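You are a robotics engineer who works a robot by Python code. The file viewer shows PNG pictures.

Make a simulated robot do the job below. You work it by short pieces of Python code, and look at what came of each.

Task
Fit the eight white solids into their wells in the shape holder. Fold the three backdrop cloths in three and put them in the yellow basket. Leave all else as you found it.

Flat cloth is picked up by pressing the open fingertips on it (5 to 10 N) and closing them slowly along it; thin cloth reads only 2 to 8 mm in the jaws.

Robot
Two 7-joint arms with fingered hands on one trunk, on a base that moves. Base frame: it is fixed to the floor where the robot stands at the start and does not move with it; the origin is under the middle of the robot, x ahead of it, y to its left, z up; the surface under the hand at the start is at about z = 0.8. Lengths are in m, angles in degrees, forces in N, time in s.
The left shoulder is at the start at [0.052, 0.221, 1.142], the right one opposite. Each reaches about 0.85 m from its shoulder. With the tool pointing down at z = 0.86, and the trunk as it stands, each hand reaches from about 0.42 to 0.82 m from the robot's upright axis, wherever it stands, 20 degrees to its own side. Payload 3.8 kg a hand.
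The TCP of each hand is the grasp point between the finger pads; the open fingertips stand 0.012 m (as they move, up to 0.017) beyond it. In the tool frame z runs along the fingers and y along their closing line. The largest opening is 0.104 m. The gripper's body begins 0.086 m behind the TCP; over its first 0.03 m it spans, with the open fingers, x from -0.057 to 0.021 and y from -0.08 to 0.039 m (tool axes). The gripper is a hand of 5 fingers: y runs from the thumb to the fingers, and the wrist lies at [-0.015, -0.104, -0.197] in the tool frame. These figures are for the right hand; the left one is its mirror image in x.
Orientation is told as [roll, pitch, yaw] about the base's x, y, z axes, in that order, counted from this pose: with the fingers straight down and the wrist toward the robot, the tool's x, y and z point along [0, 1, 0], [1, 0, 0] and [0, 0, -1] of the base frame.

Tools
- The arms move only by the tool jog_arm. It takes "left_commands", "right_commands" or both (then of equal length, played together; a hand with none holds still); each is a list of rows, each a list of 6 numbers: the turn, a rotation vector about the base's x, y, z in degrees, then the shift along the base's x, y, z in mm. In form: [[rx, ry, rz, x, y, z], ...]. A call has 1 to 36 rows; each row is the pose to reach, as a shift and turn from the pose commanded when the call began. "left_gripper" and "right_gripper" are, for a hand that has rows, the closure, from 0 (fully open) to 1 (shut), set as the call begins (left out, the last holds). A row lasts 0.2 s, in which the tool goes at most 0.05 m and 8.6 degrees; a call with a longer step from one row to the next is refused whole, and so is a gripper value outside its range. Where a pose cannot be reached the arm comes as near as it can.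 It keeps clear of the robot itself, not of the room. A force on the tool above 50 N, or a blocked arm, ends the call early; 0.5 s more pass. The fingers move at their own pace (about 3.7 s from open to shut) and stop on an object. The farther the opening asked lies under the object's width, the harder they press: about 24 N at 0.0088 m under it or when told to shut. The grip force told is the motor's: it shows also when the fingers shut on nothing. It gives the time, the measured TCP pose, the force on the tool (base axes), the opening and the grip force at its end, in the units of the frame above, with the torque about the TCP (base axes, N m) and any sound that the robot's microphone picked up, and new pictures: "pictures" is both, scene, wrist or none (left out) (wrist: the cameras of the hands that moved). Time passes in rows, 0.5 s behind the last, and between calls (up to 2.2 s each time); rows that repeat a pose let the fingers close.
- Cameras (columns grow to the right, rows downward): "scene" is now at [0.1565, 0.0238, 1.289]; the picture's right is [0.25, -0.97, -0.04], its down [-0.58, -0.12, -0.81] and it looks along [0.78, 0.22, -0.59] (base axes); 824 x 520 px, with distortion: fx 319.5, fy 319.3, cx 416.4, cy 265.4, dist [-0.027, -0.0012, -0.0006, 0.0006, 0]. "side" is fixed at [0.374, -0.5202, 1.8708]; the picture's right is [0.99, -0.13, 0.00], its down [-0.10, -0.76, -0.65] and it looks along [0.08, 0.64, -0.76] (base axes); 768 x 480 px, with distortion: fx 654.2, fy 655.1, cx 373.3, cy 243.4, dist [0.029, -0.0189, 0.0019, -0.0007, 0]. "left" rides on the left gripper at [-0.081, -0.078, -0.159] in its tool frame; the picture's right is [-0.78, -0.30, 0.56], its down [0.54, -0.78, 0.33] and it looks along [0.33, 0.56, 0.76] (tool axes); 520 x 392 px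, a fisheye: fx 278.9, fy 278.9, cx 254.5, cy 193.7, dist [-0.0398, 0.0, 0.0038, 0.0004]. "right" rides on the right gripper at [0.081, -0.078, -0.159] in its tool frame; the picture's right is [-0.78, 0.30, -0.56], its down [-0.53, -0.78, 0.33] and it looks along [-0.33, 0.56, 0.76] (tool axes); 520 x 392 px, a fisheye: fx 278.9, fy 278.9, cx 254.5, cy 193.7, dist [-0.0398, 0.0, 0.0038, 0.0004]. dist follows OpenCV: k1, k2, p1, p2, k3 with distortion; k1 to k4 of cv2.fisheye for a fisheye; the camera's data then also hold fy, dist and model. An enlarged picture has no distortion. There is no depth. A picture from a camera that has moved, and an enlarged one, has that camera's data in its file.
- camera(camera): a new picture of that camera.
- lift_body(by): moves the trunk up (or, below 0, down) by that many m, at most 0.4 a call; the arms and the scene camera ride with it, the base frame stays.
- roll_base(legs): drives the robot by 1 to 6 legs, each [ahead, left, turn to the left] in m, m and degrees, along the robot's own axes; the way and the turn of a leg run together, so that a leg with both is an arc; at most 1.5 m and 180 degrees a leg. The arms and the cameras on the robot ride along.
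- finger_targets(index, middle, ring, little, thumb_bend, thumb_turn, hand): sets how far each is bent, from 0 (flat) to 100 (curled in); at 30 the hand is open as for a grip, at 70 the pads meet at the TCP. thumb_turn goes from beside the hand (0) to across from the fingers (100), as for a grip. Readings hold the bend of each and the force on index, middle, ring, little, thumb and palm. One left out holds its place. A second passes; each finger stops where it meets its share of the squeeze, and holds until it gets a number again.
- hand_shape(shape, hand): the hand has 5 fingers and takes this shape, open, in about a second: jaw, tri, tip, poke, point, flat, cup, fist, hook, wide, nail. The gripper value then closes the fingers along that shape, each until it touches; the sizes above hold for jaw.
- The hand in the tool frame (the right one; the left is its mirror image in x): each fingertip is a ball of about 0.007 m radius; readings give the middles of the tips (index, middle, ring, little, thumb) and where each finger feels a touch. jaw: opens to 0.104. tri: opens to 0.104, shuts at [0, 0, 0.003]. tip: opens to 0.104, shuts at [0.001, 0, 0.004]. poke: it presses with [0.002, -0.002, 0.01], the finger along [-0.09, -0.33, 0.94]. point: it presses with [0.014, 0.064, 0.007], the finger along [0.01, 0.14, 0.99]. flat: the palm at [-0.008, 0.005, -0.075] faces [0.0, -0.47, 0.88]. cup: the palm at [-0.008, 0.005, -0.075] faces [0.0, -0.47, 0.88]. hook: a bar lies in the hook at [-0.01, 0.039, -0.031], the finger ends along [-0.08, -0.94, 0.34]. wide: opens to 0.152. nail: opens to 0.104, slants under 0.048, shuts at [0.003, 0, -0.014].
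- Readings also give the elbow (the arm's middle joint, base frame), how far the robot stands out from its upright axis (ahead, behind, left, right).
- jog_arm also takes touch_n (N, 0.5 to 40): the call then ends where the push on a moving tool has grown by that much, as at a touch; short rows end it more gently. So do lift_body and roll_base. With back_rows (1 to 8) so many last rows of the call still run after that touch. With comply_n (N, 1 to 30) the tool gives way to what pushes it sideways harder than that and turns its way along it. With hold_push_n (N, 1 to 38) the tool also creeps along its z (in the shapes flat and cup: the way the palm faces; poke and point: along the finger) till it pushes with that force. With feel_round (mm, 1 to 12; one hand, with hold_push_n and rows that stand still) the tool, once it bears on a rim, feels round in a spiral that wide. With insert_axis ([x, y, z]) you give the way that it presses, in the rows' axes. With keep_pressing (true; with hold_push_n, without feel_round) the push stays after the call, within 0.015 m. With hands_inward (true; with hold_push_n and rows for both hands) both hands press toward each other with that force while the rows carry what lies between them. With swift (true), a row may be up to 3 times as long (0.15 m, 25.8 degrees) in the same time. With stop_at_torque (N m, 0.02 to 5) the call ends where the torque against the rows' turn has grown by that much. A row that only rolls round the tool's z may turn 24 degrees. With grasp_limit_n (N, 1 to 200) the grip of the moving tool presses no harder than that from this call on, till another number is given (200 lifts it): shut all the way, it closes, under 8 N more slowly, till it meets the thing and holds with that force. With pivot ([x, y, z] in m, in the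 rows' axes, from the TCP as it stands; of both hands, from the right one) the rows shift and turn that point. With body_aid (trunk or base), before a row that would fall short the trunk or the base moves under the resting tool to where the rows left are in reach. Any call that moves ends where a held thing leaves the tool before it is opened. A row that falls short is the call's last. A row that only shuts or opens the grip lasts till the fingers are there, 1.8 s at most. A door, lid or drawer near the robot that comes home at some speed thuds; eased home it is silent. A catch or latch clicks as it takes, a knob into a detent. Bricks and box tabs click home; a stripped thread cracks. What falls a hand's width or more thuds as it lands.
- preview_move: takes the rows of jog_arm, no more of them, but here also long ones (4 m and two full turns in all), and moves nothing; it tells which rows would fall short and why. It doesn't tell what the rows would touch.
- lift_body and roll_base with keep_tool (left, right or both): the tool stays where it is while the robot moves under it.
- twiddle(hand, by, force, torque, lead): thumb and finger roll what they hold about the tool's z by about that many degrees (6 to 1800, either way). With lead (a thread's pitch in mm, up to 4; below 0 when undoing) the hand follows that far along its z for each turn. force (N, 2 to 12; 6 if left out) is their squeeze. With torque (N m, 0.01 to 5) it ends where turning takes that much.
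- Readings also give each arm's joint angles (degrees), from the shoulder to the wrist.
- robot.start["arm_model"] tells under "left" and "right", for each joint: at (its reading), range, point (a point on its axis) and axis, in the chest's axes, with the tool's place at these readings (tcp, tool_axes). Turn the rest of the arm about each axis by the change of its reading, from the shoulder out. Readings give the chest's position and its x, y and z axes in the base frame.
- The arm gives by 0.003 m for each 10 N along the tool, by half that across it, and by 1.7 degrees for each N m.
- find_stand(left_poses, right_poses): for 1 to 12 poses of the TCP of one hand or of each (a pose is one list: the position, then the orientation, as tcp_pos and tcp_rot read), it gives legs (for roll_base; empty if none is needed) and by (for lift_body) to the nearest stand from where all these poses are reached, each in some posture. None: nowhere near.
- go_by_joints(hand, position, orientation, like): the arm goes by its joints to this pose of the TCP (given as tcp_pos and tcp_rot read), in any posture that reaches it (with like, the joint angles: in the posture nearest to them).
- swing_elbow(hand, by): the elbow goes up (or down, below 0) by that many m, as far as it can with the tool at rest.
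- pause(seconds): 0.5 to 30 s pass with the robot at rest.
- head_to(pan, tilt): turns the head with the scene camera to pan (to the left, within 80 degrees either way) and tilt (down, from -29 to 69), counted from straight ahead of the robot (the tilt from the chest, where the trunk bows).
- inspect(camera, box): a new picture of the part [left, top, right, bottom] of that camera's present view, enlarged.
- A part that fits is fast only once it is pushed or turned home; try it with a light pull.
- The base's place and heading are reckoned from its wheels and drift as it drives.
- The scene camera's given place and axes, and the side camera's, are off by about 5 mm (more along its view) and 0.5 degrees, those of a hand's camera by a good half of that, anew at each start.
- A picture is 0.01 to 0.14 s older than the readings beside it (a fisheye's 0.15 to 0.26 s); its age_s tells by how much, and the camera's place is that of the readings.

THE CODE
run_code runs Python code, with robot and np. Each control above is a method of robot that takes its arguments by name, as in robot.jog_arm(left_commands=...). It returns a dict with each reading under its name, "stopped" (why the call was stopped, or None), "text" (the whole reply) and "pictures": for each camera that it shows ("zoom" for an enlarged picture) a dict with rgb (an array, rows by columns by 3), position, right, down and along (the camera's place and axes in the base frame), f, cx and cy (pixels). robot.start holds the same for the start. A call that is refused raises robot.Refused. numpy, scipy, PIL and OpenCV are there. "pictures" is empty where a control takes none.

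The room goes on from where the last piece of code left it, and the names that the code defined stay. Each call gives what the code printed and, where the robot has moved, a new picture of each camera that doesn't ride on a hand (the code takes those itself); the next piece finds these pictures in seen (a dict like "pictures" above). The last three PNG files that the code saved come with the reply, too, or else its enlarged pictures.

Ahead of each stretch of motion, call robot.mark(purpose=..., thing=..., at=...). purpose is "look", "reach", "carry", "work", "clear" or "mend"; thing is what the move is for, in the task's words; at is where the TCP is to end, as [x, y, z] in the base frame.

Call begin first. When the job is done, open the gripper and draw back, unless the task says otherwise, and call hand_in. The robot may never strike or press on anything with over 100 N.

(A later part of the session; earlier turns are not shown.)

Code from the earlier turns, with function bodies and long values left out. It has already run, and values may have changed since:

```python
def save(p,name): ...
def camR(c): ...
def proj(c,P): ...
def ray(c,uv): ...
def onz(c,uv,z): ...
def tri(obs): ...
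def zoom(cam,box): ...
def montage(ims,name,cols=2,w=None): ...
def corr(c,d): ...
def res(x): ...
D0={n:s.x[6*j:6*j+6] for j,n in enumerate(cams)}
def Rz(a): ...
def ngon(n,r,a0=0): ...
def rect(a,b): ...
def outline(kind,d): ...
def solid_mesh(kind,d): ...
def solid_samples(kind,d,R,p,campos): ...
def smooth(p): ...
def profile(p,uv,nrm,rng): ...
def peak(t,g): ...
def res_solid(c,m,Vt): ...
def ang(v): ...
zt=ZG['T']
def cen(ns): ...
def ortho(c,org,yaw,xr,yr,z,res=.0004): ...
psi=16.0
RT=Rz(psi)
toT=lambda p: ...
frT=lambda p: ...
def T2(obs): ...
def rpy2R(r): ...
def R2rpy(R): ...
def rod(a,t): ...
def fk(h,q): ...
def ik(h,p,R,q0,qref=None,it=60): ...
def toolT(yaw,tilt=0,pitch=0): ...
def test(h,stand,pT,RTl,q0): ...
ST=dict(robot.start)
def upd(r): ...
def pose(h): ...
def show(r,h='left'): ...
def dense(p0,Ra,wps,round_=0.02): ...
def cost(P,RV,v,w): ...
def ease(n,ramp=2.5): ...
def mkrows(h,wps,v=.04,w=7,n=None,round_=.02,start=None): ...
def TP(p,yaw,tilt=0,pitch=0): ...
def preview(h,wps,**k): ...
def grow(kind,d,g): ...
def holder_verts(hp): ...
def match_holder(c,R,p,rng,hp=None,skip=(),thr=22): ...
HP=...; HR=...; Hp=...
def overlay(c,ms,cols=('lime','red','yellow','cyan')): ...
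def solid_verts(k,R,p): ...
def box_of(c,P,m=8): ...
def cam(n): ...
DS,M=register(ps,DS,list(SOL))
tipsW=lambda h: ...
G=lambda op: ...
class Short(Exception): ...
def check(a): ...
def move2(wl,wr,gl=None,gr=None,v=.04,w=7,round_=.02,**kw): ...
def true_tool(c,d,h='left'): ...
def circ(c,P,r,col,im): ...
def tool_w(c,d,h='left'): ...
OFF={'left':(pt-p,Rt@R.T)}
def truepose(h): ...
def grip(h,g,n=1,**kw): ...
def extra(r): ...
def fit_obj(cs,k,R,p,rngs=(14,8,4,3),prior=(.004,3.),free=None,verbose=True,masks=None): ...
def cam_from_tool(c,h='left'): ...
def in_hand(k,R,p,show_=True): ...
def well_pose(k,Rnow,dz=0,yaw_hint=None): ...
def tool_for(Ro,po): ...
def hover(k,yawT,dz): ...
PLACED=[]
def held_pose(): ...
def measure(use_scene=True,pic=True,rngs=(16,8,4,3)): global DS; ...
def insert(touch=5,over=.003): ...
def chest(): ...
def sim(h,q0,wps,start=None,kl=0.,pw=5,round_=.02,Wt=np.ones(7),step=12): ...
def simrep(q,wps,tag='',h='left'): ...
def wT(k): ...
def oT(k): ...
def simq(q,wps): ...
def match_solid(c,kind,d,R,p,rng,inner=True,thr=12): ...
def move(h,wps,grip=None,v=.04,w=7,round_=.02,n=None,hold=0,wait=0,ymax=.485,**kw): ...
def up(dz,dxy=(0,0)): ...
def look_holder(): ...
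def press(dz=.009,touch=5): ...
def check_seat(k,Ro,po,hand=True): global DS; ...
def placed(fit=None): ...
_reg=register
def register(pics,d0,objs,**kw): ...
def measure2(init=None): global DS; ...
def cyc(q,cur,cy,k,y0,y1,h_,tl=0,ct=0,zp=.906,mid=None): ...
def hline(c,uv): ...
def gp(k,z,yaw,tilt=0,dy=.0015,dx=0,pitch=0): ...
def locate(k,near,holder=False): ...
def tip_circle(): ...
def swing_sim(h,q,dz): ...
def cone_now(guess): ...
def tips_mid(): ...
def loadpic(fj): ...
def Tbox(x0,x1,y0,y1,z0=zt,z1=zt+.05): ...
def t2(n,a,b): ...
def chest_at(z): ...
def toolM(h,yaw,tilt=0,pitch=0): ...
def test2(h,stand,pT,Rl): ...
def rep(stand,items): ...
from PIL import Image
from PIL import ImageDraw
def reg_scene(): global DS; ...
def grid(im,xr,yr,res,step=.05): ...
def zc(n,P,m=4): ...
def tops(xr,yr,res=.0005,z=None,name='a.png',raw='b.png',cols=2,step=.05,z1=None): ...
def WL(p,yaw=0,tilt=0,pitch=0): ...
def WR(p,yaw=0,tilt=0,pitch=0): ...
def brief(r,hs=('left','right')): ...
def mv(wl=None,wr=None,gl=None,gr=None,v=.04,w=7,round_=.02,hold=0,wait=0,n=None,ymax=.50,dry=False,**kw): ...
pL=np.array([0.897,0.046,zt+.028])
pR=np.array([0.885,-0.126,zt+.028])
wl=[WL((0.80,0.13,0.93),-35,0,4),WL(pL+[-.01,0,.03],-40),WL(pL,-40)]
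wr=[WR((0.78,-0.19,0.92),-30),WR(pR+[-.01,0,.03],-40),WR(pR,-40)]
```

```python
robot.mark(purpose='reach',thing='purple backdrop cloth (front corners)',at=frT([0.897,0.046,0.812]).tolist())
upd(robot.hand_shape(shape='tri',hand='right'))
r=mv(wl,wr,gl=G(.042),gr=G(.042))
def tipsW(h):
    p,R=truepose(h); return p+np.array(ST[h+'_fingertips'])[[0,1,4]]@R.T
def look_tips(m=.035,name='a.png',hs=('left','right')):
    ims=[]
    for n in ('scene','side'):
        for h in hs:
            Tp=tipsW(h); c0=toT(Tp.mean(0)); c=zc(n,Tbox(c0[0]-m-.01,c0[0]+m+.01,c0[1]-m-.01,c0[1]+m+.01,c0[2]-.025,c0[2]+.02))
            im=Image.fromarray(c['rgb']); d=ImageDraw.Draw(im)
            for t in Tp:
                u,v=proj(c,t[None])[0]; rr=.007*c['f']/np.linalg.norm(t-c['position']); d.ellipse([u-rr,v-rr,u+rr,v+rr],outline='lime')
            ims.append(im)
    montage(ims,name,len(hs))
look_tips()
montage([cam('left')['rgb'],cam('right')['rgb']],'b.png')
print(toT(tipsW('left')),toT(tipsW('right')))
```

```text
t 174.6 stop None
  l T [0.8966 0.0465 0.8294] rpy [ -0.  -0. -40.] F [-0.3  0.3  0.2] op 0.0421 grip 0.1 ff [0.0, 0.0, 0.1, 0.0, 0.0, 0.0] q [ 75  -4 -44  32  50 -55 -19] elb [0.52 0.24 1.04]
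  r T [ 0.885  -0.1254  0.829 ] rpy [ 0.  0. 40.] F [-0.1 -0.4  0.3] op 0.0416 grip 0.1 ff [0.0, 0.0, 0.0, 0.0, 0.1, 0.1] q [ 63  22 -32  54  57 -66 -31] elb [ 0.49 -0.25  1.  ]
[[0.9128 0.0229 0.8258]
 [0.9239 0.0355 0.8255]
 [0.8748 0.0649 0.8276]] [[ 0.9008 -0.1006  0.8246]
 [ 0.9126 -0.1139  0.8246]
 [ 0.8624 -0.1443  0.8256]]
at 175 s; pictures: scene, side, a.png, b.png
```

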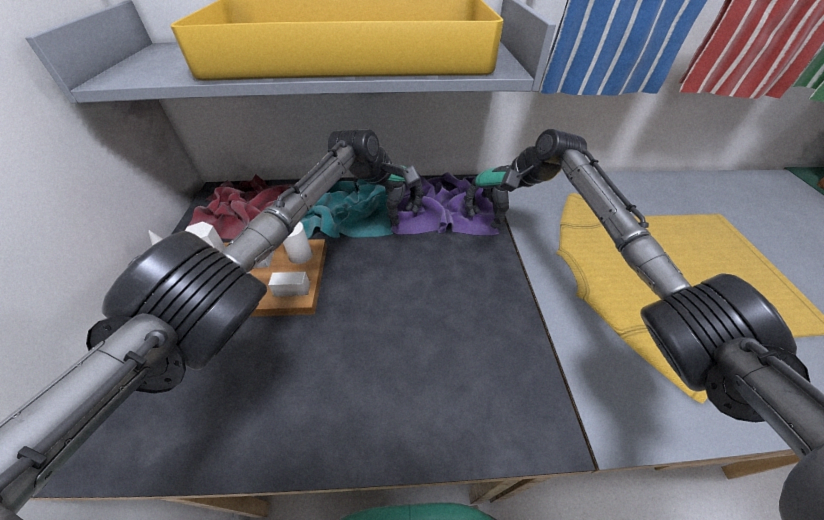

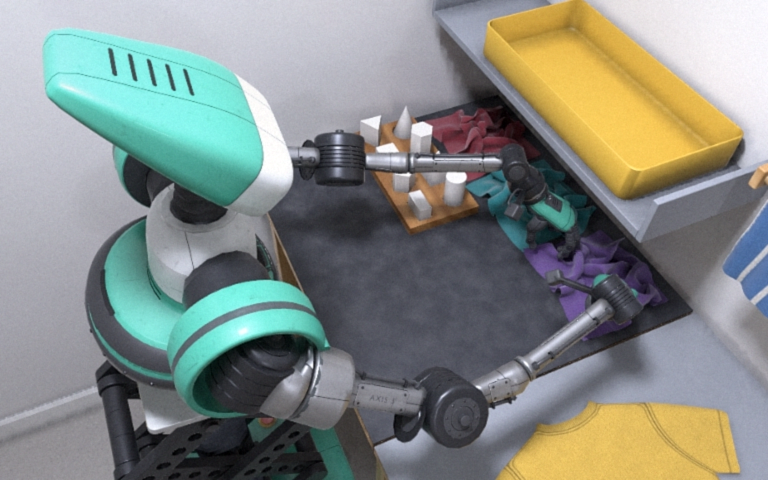

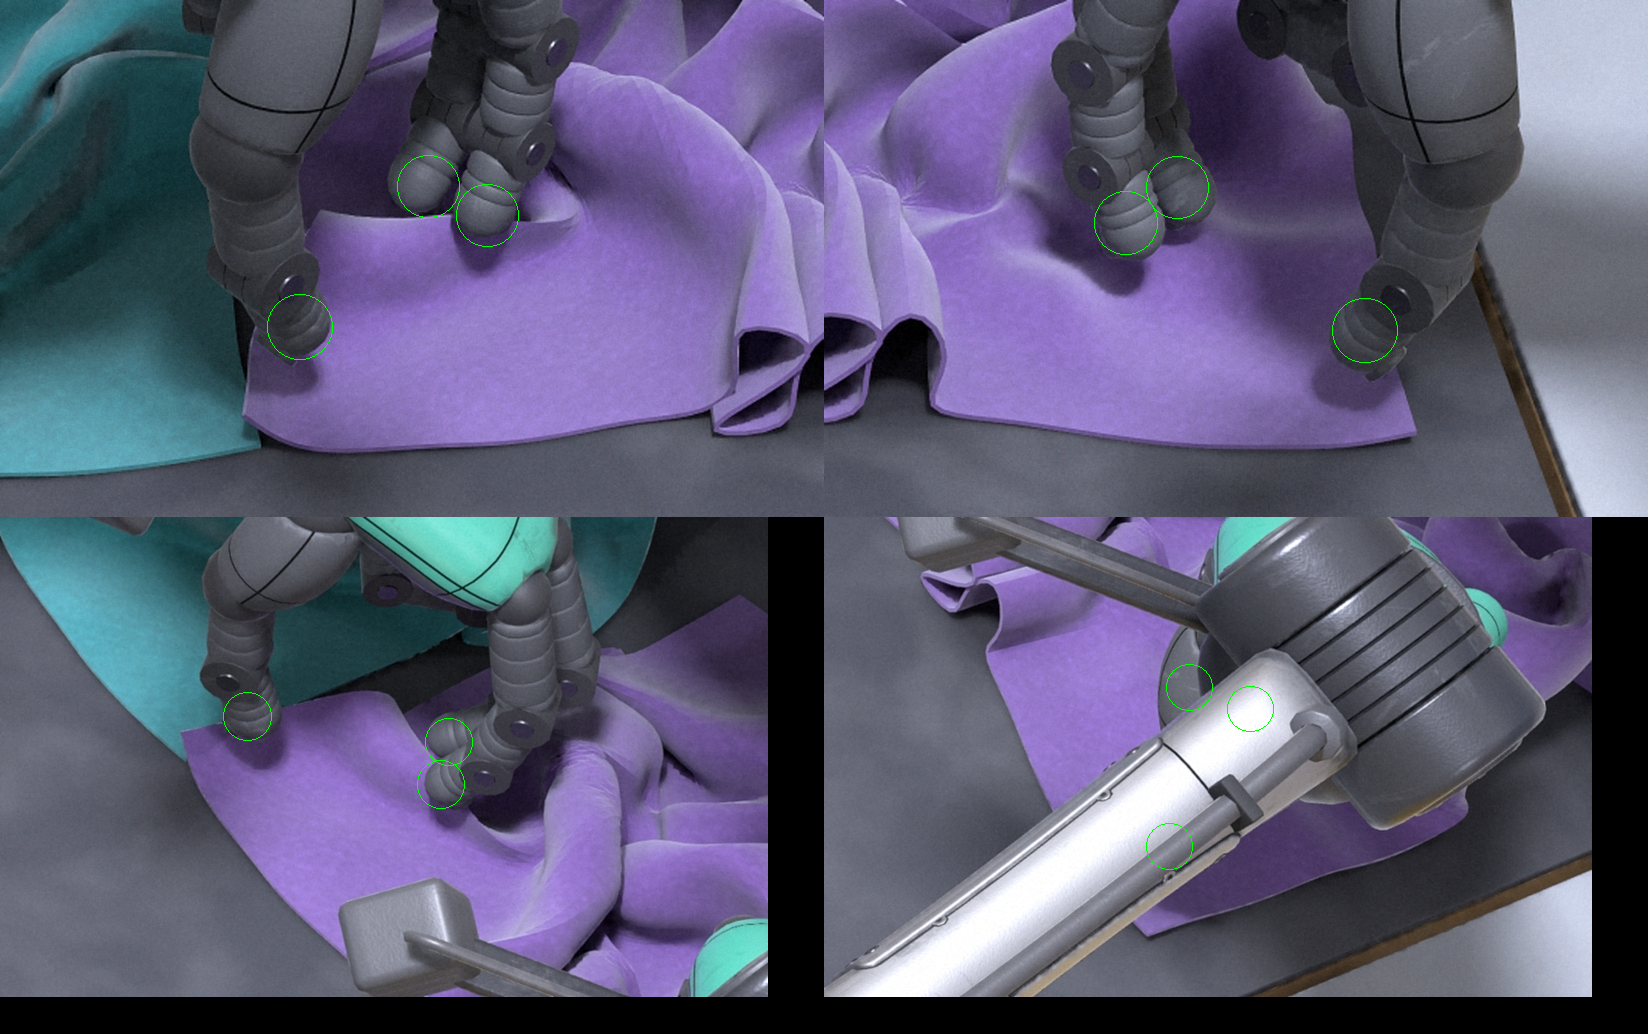

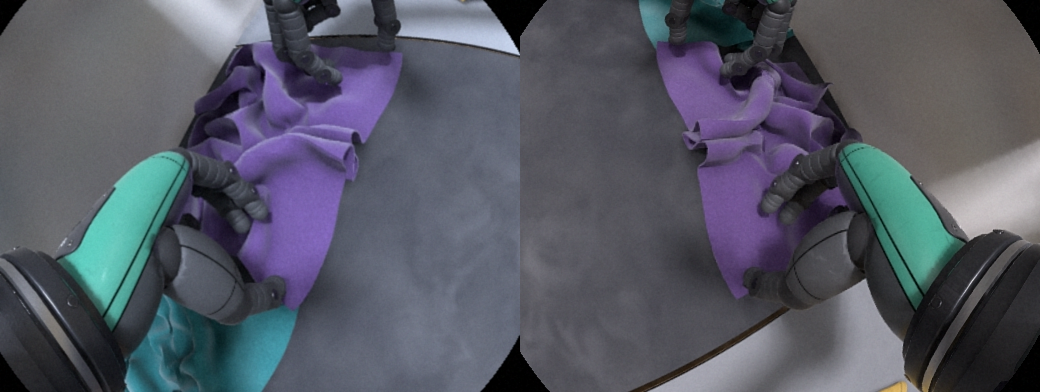

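```python
pL=np.array([0.888,0.044,zt+.016]); pR=np.array([0.878,-0.127,zt+.016])
r=mv([WL(pL,-49)],[WR(pR,-47)],gl=G(.037),gr=G(.037),v=.012,w=4)
Z=[[0]*6]
r=upd(robot.jog_arm(left_commands=Z*4,right_commands=Z*4,hold_push_n=7)); brief(r)
look_tips()
```

```text
t 175.8 stop None
  l T [0.8885 0.043  0.817 ] rpy [  0.   0. -49.] F [-0.5  0.2  0.4] op 0.0366 grip 0.0 ff [0.0, 0.0, 0.0, 0.0, 0.0, 0.0] q [ 77  -5 -49  26  62 -54 -33] elb [0.52 0.24 1.05]
  r T [ 0.8782 -0.1275  0.8174] rpy [-0. -0. 47.] F [-0.1 -0.2  0.2] op 0.0377 grip 0.0 ff [0.1, 0.0, 0.0, 0.0, 0.1, 0.0] q [ 63  21 -32  51  61 -68 -41] elb [ 0.49 -0.25  1.  ]
t 177.3 stop None
  l T [0.8885 0.0429 0.8138] rpy [  0.  -0. -49.] F [-0.5  0.4  7. ] op 0.0361 grip 0.1 ff [0.1, 0.0, 0.0, 0.0, 0.1, 0.0] q [ 78  -5 -49  24  63 -53 -34] elb [0.52 0.24 1.06]
  r T [ 0.8775 -0.127   0.816 ] rpy [-0.  0. 47.] F [ 0.2 -0.8  6.6] op 0.0361 grip 0.1 ff [0.0, 0.0, 0.0, 0.0, 0.1, 0.0] q [ 63  21 -32  51  61 -68 -42] elb [ 0.49 -0.25  1.  ]
at 177 s; pictures: scene, side, a.png
```

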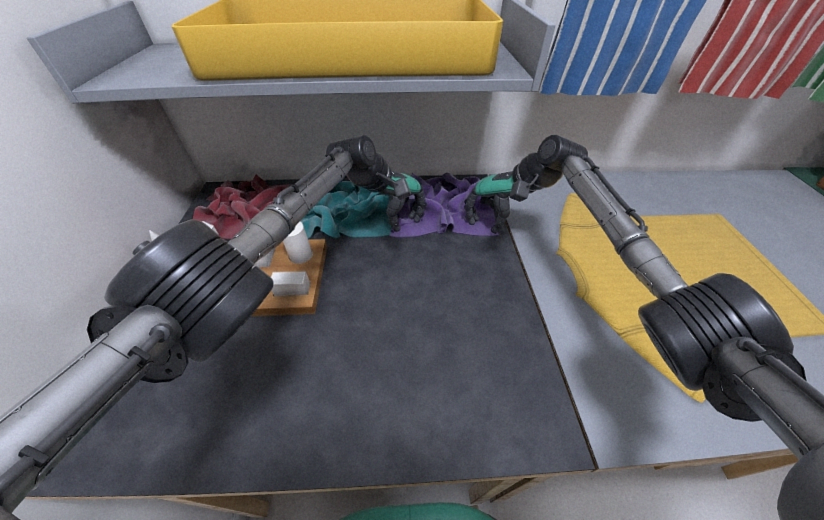

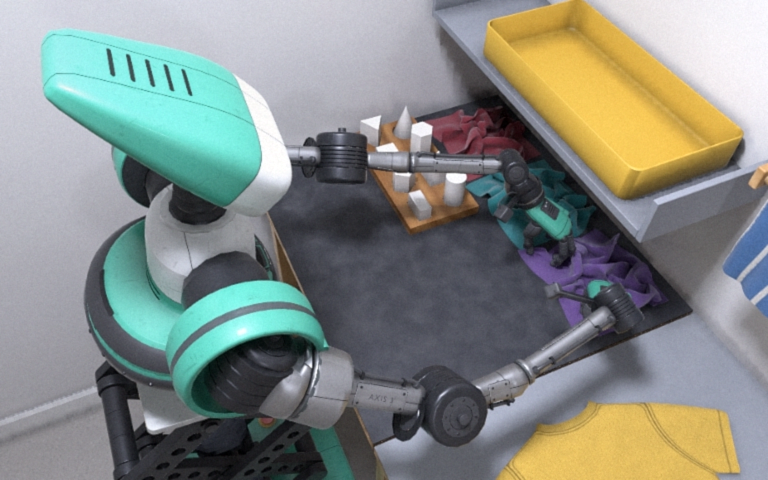

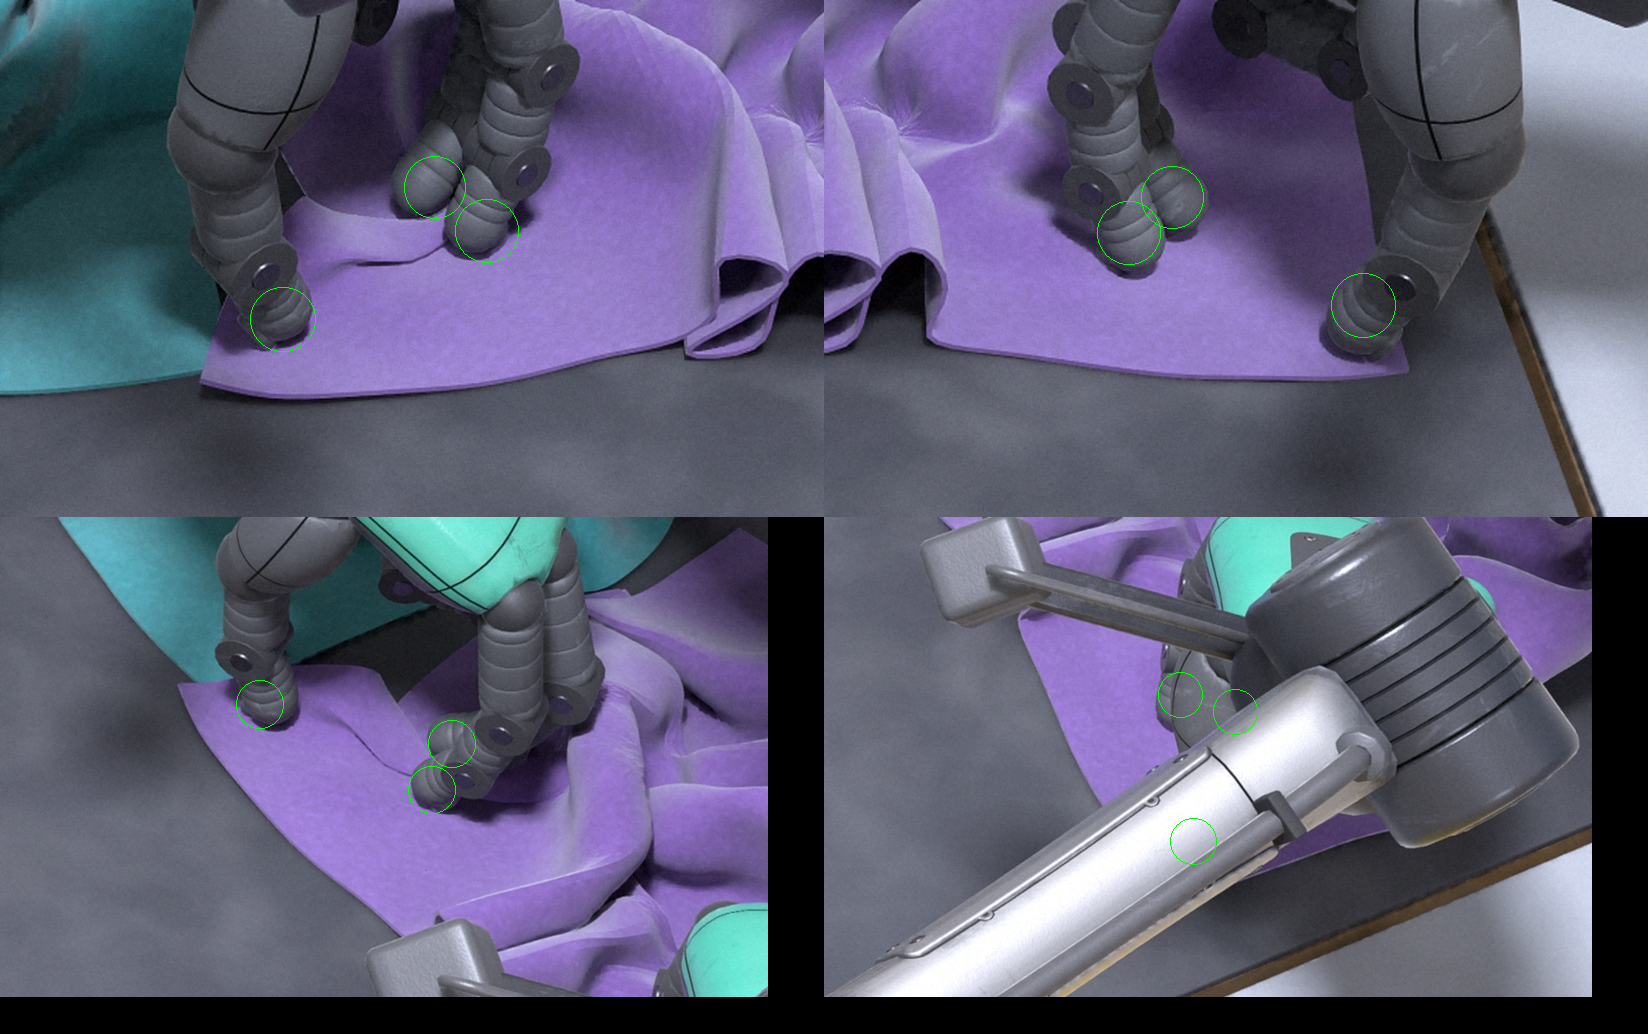

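```python
r=upd(robot.jog_arm(left_commands=Z*8,right_commands=Z*8,left_gripper=1.,right_gripper=1.,hold_push_n=7)); brief(r)
look_tips()
montage([zoom('left',[170,150,350,330])['rgb'],zoom('right',[170,150,350,330])['rgb']],'b.png'); print(ST['left_fingertips'],ST['right_fingertips'],ST.get('left_touch'))
```

```text
t 180.8 stop None
  l T [0.8886 0.0421 0.8147] rpy [  0.  -0. -49.] F [-2.2 -0.6  7. ] op 0.0 grip 23.9 ff [0.0, 0.0, 0.1, 0.1, 0.0, 0.0] q [ 78  -6 -49  23  63 -53 -34] elb [0.52 0.23 1.06]
  r T [ 0.8774 -0.1271  0.8163] rpy [-0. -0. 47.] F [0.2 0.  5.7] op 0.0 grip 23.7 ff [0.0, 0.1, 0.1, 0.1, 0.0, 0.1] q [ 63  21 -32  51  61 -67 -42] elb [ 0.49 -0.25  1.  ]
[[-0.0091, -0.0017, 0.0026], [0.0088, 0.0047, 0.0058], [0.025, -0.0043, -0.0657], [0.0372, -0.0066, -0.0702], [0.0002, -0.004, 0.0035]] [[0.0104, 0.0006, 0.0039], [-0.0098, 0.0041, 0.0048], [-0.0248, -0.0045, -0.0646], [-0.0371, -0.006, -0.0719], [-0.0019, -0.0086, 0.0042]] [[-0.0052, 0.0149, 0.0042], [0.0044, 0.0204, 0.0037], None, None, [0.0009, -0.0217, 0.0024]]
at 181 s; pictures: scene, side, a.png, b.png
```

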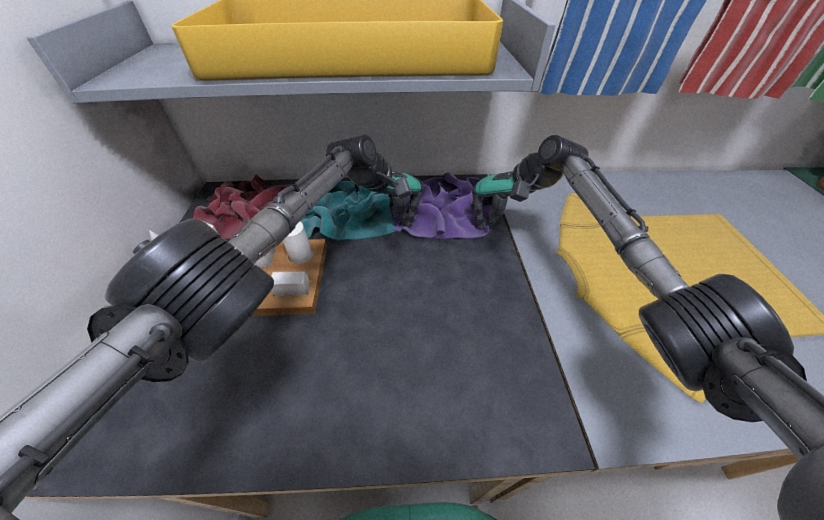

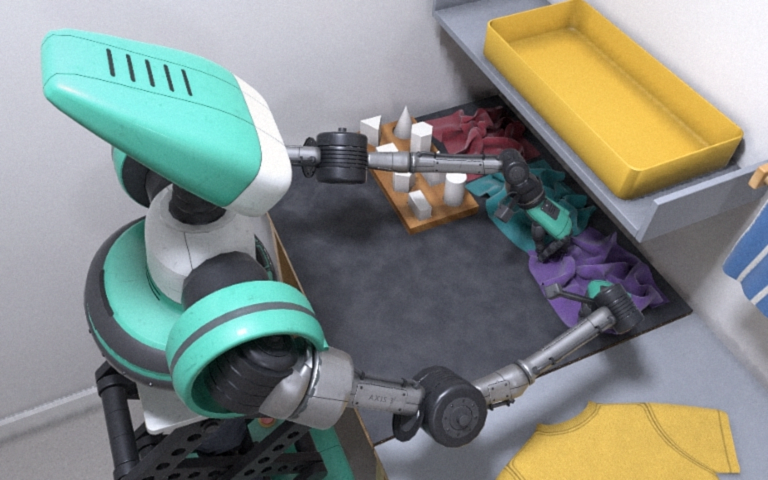

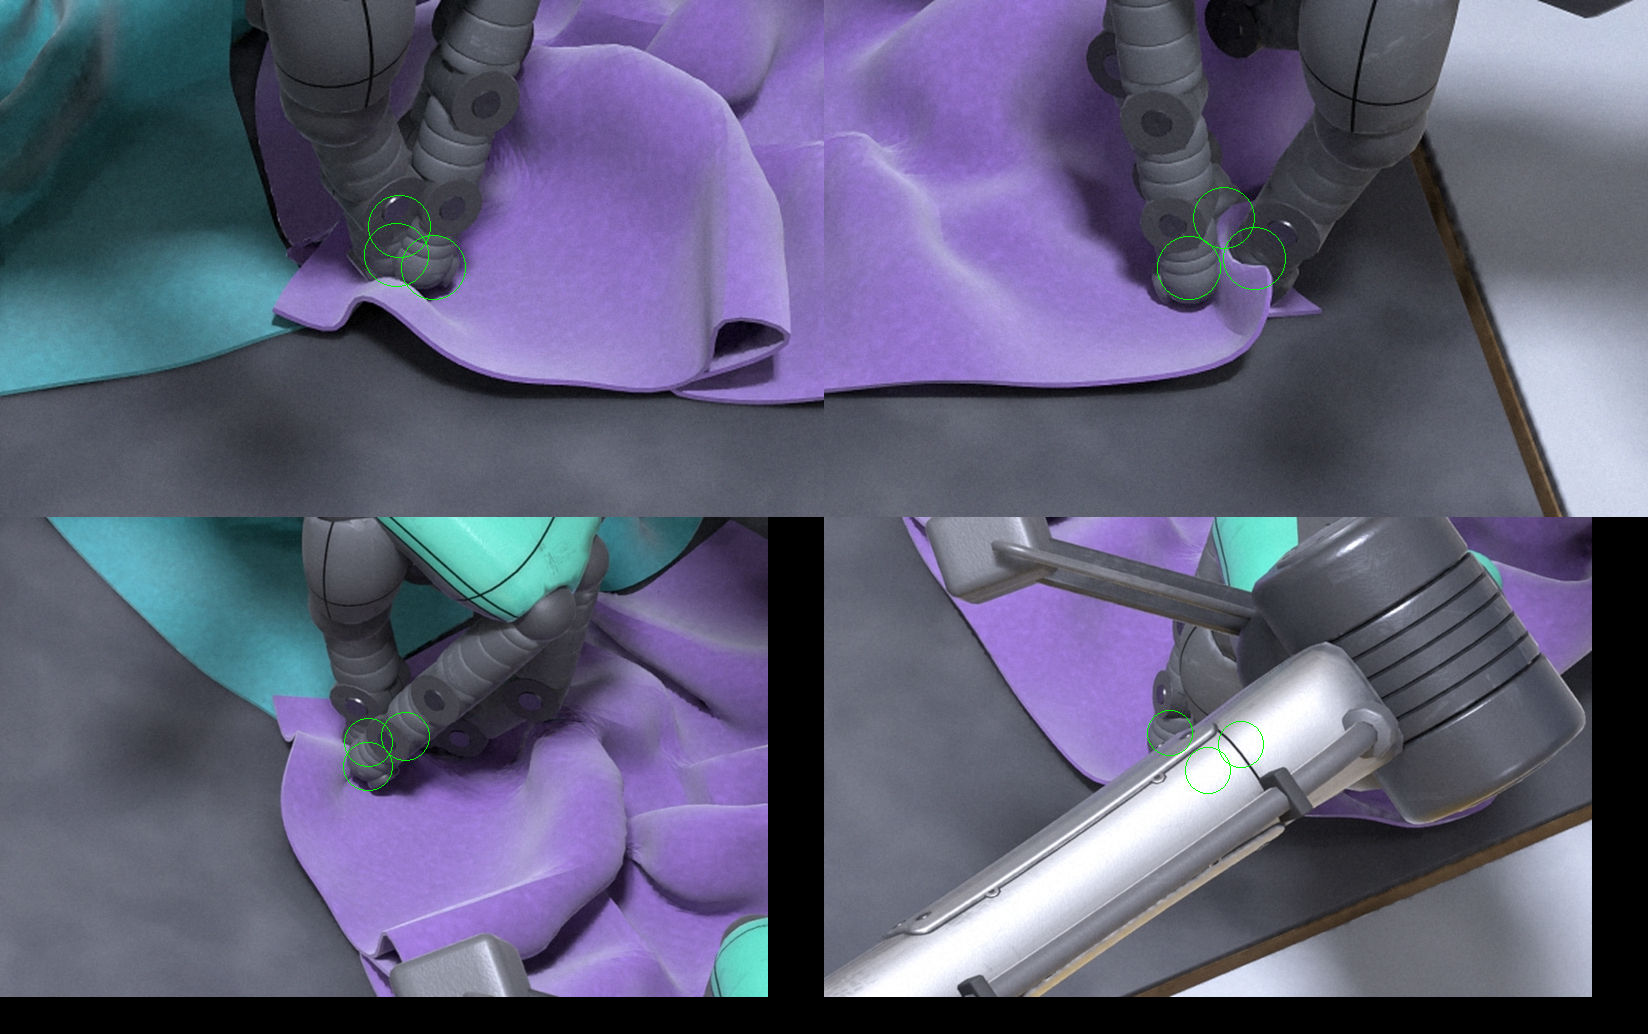

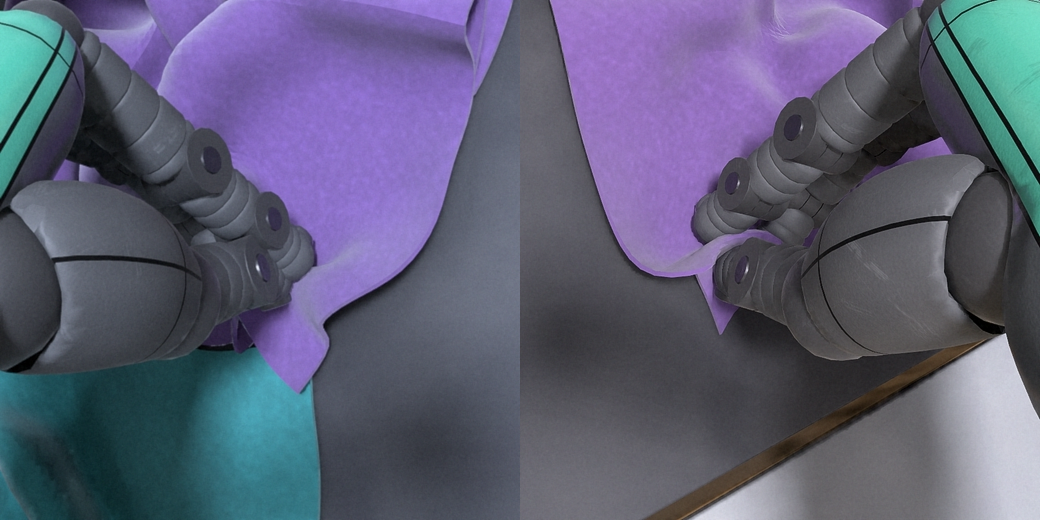

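```python
robot.mark(purpose='carry',thing='purple backdrop cloth',at=frT([0.80,0.17,1.2]).tolist())
def rel(h,d,dR=None):
    p,R=truepose(h); return (p+frT(d),R if dR is None else RT@dR@RT.T@R)
r=mv([rel('left',[-.005,0,.035])],[rel('right',[-.005,0,.035])],v=.012)
look_tips()
montage([zoom('left',[170,150,350,330])['rgb'],zoom('right',[170,150,350,330])['rgb']],'b.png'); print(ST['left_fingertips'],ST['right_fingertips'])
```

```text
t 182.5 stop None
  l T [0.8831 0.0438 0.8454] rpy [ -0.   0. -49.] F [-0.4  0.3 -0.2] op 0.0 grip 24.2 ff [0.0, 0.0, 0.0, 0.0, 0.1, 0.0] q [ 78   1 -54  36  64 -57 -26] elb [0.53 0.26 1.05]
  r T [ 0.8736 -0.1276  0.8472] rpy [-0.  0. 47.] F [-0.3 -0.2 -0.2] op 0.0 grip 24.0 ff [0.0, 0.0, 0.1, 0.1, 0.0, 0.1] q [ 64  23 -31  56  61 -71 -38] elb [ 0.49 -0.26  1.  ]
[[-0.0091, -0.0017, 0.0026], [0.0088, 0.0047, 0.0058], [0.025, -0.0043, -0.0657], [0.0372, -0.0066, -0.0702], [0.0003, -0.0018, 0.004]] [[0.0104, 0.0006, 0.0039], [-0.0098, 0.0041, 0.0048], [-0.0258, -0.004, -0.0667], [-0.0371, -0.006, -0.0719], [-0.0014, -0.0082, 0.0041]]
at 183 s; pictures: scene, side, a.png, b.png
```

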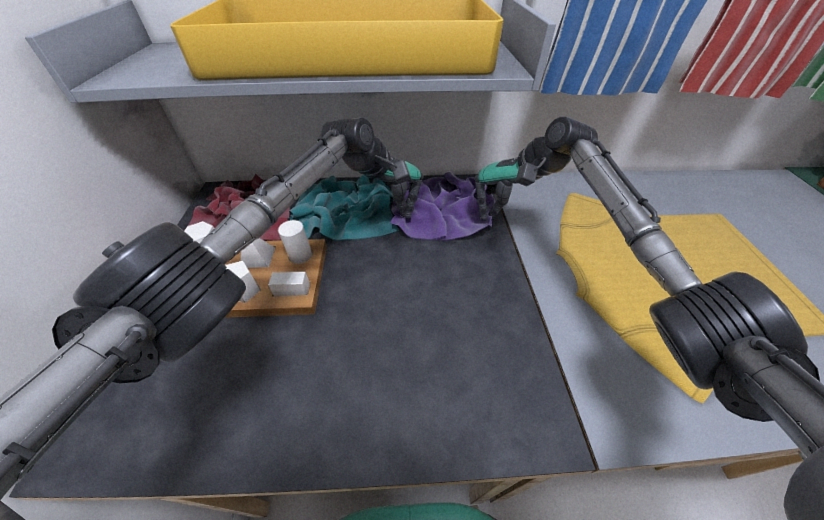

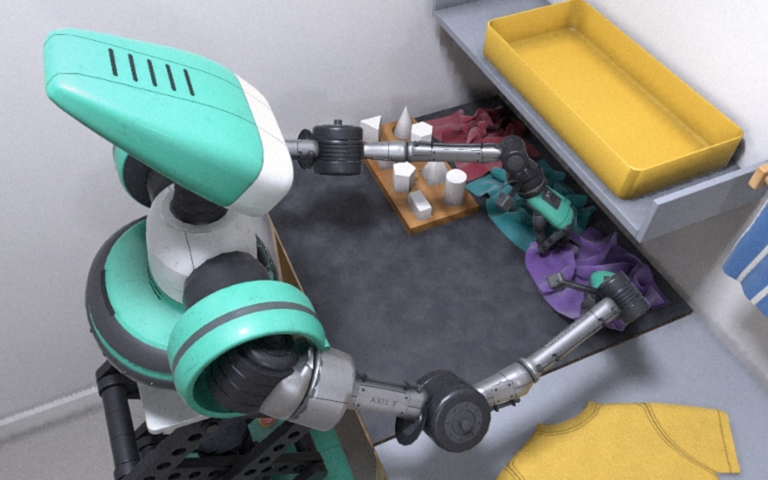

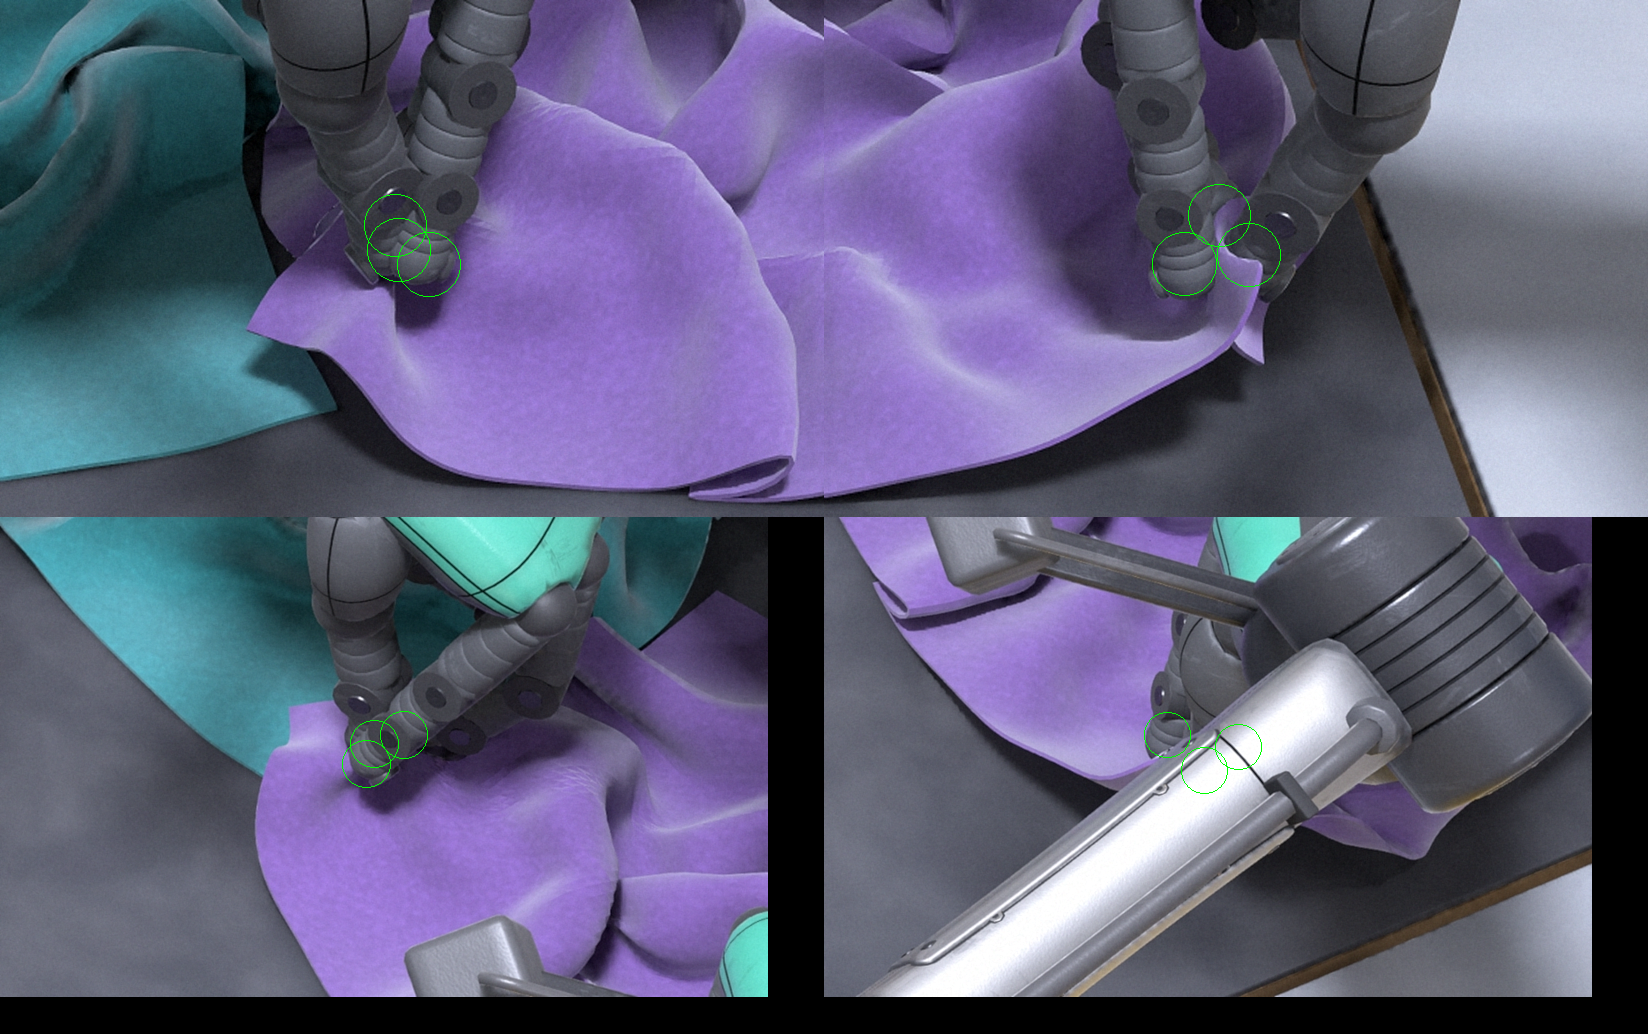

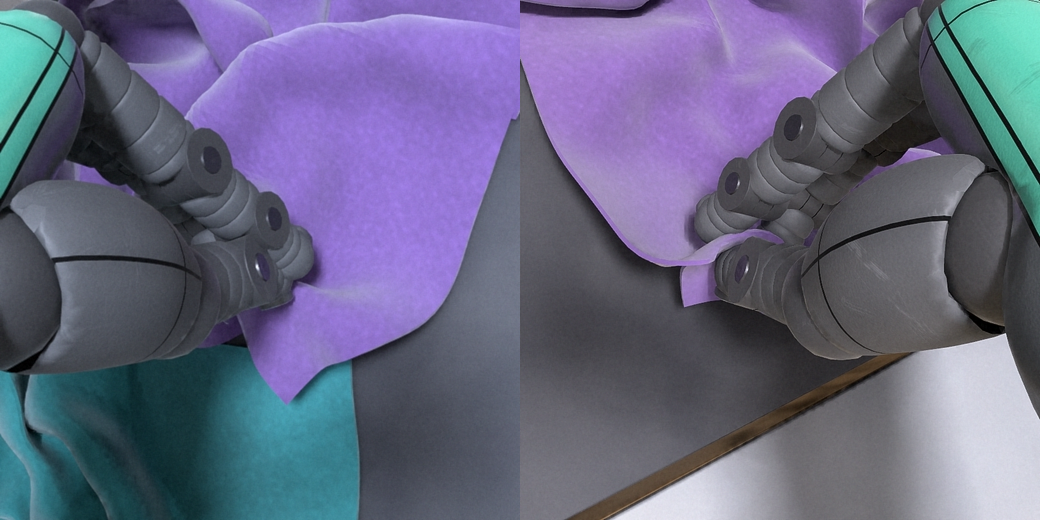

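```python
wl=[WL((0.81,0.075,0.91),-45,0,4),WL((0.77,0.115,0.99),-40,0,10),WL((0.77,0.125,1.06),-40,0,12)]
wr=[WR((0.805,-0.13,0.91),-45,0,4),WR((0.77,-0.135,0.99),-40,0,10),WR((0.77,-0.135,1.06),-40,0,12)]
r=mv(wl,wr,v=.025,w=5)
look_tips(m=.07)
montage([cam('left')['rgb'],cam('right')['rgb']],'b.png')
```

```text
t 185.7 stop None
  l T [0.7703 0.1246 1.0594] rpy [  0. -12. -40.] F [-0.2 -0.3  0.4] op 0.0 grip 24.4 ff [0.0, 0.0, 0.0, 0.0, 0.0, 0.1] q [ 74  34 -43 102  62 -76  11] elb [0.49 0.43 1.05]
  r T [ 0.7699 -0.1349  1.0594] rpy [ -0. -12.  40.] F [-0.1  0.5  0.2] op 0.0 grip 24.6 ff [0.0, 0.0, 0.0, 0.1, 0.0, 0.0] q [ 58  40 -17 102  67 -86  -8] elb [ 0.44 -0.34  1.01]
at 192 s; pictures: scene, side, a.png, b.png
```

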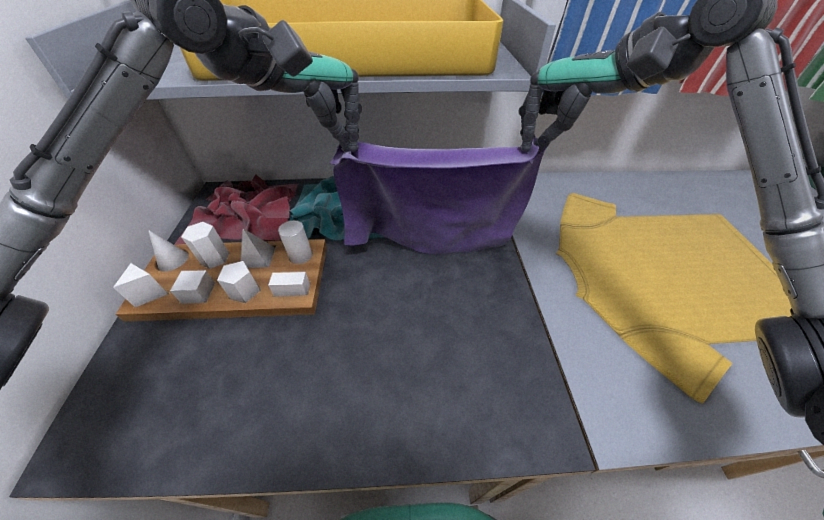

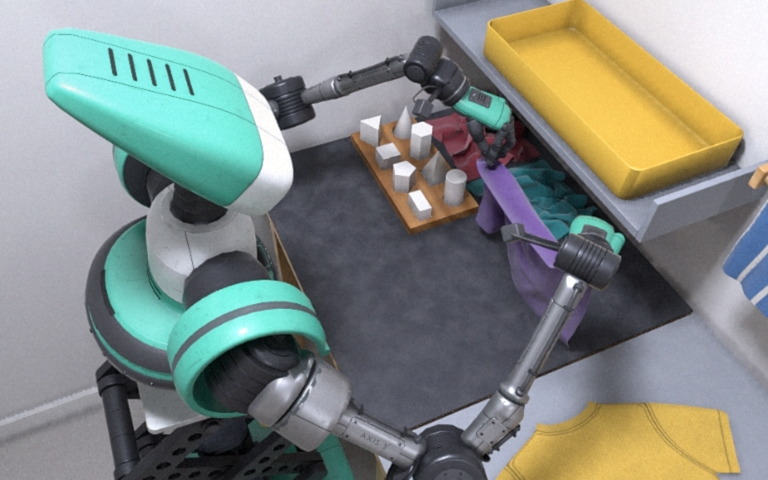

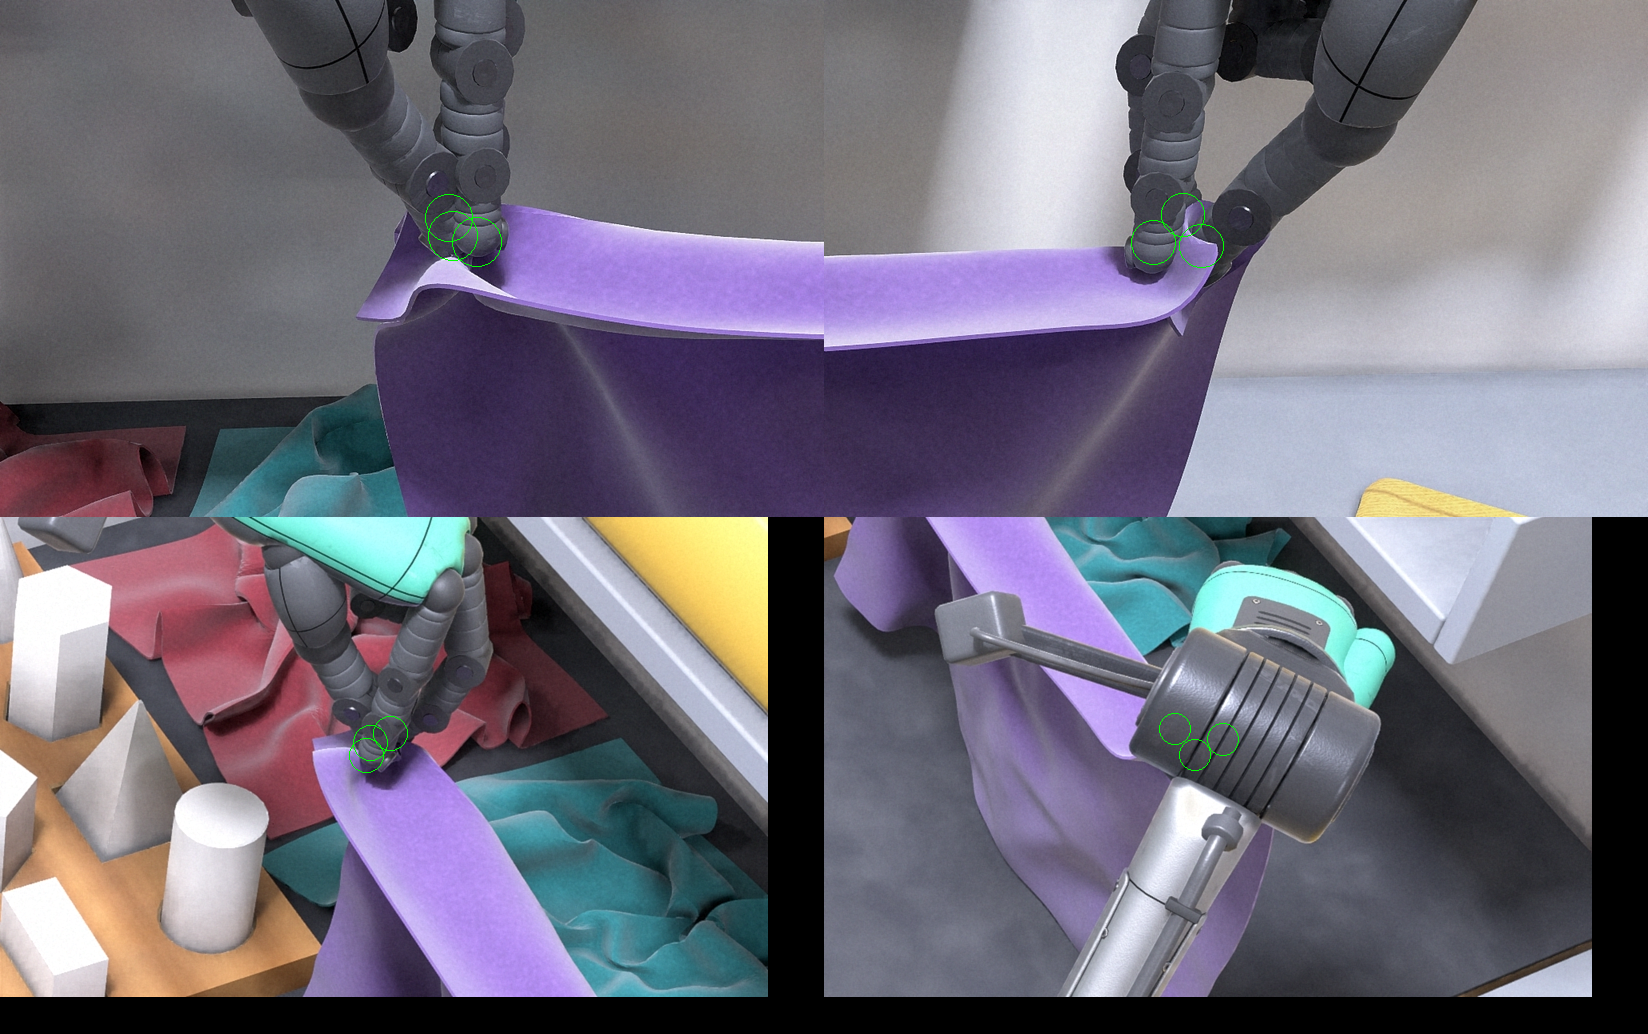

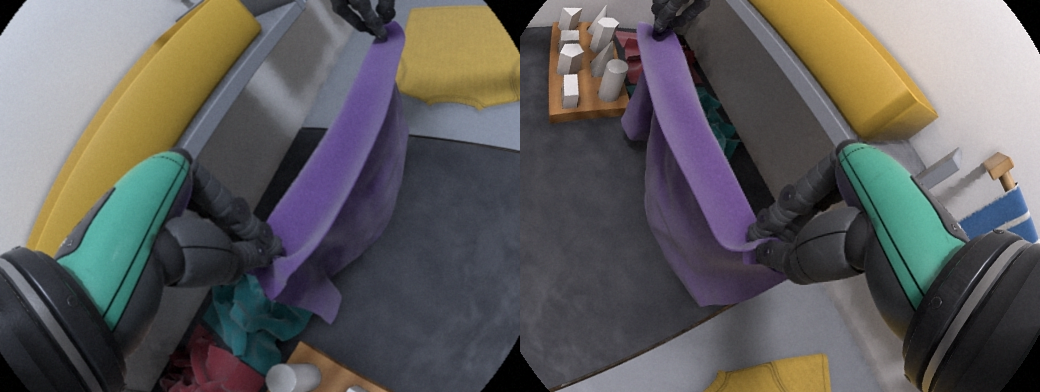

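```python
P=Tbox(.72,.85,-.2,.2,zt,1.08); c1=zc('scene',P); c2=zc('side',P)
montage([c1['rgb'],c2['rgb']],'a.png')
zl=zoom('left',[220,200,400,360]); zr=zoom('right',[80,0,260,160]); zr2=zoom('right',[90,100,320,330])
montage([zl['rgb'],zr['rgb'],zr2['rgb']],'b.png',3)
```

```text
at 196 s; pictures: a.png, b.png
```

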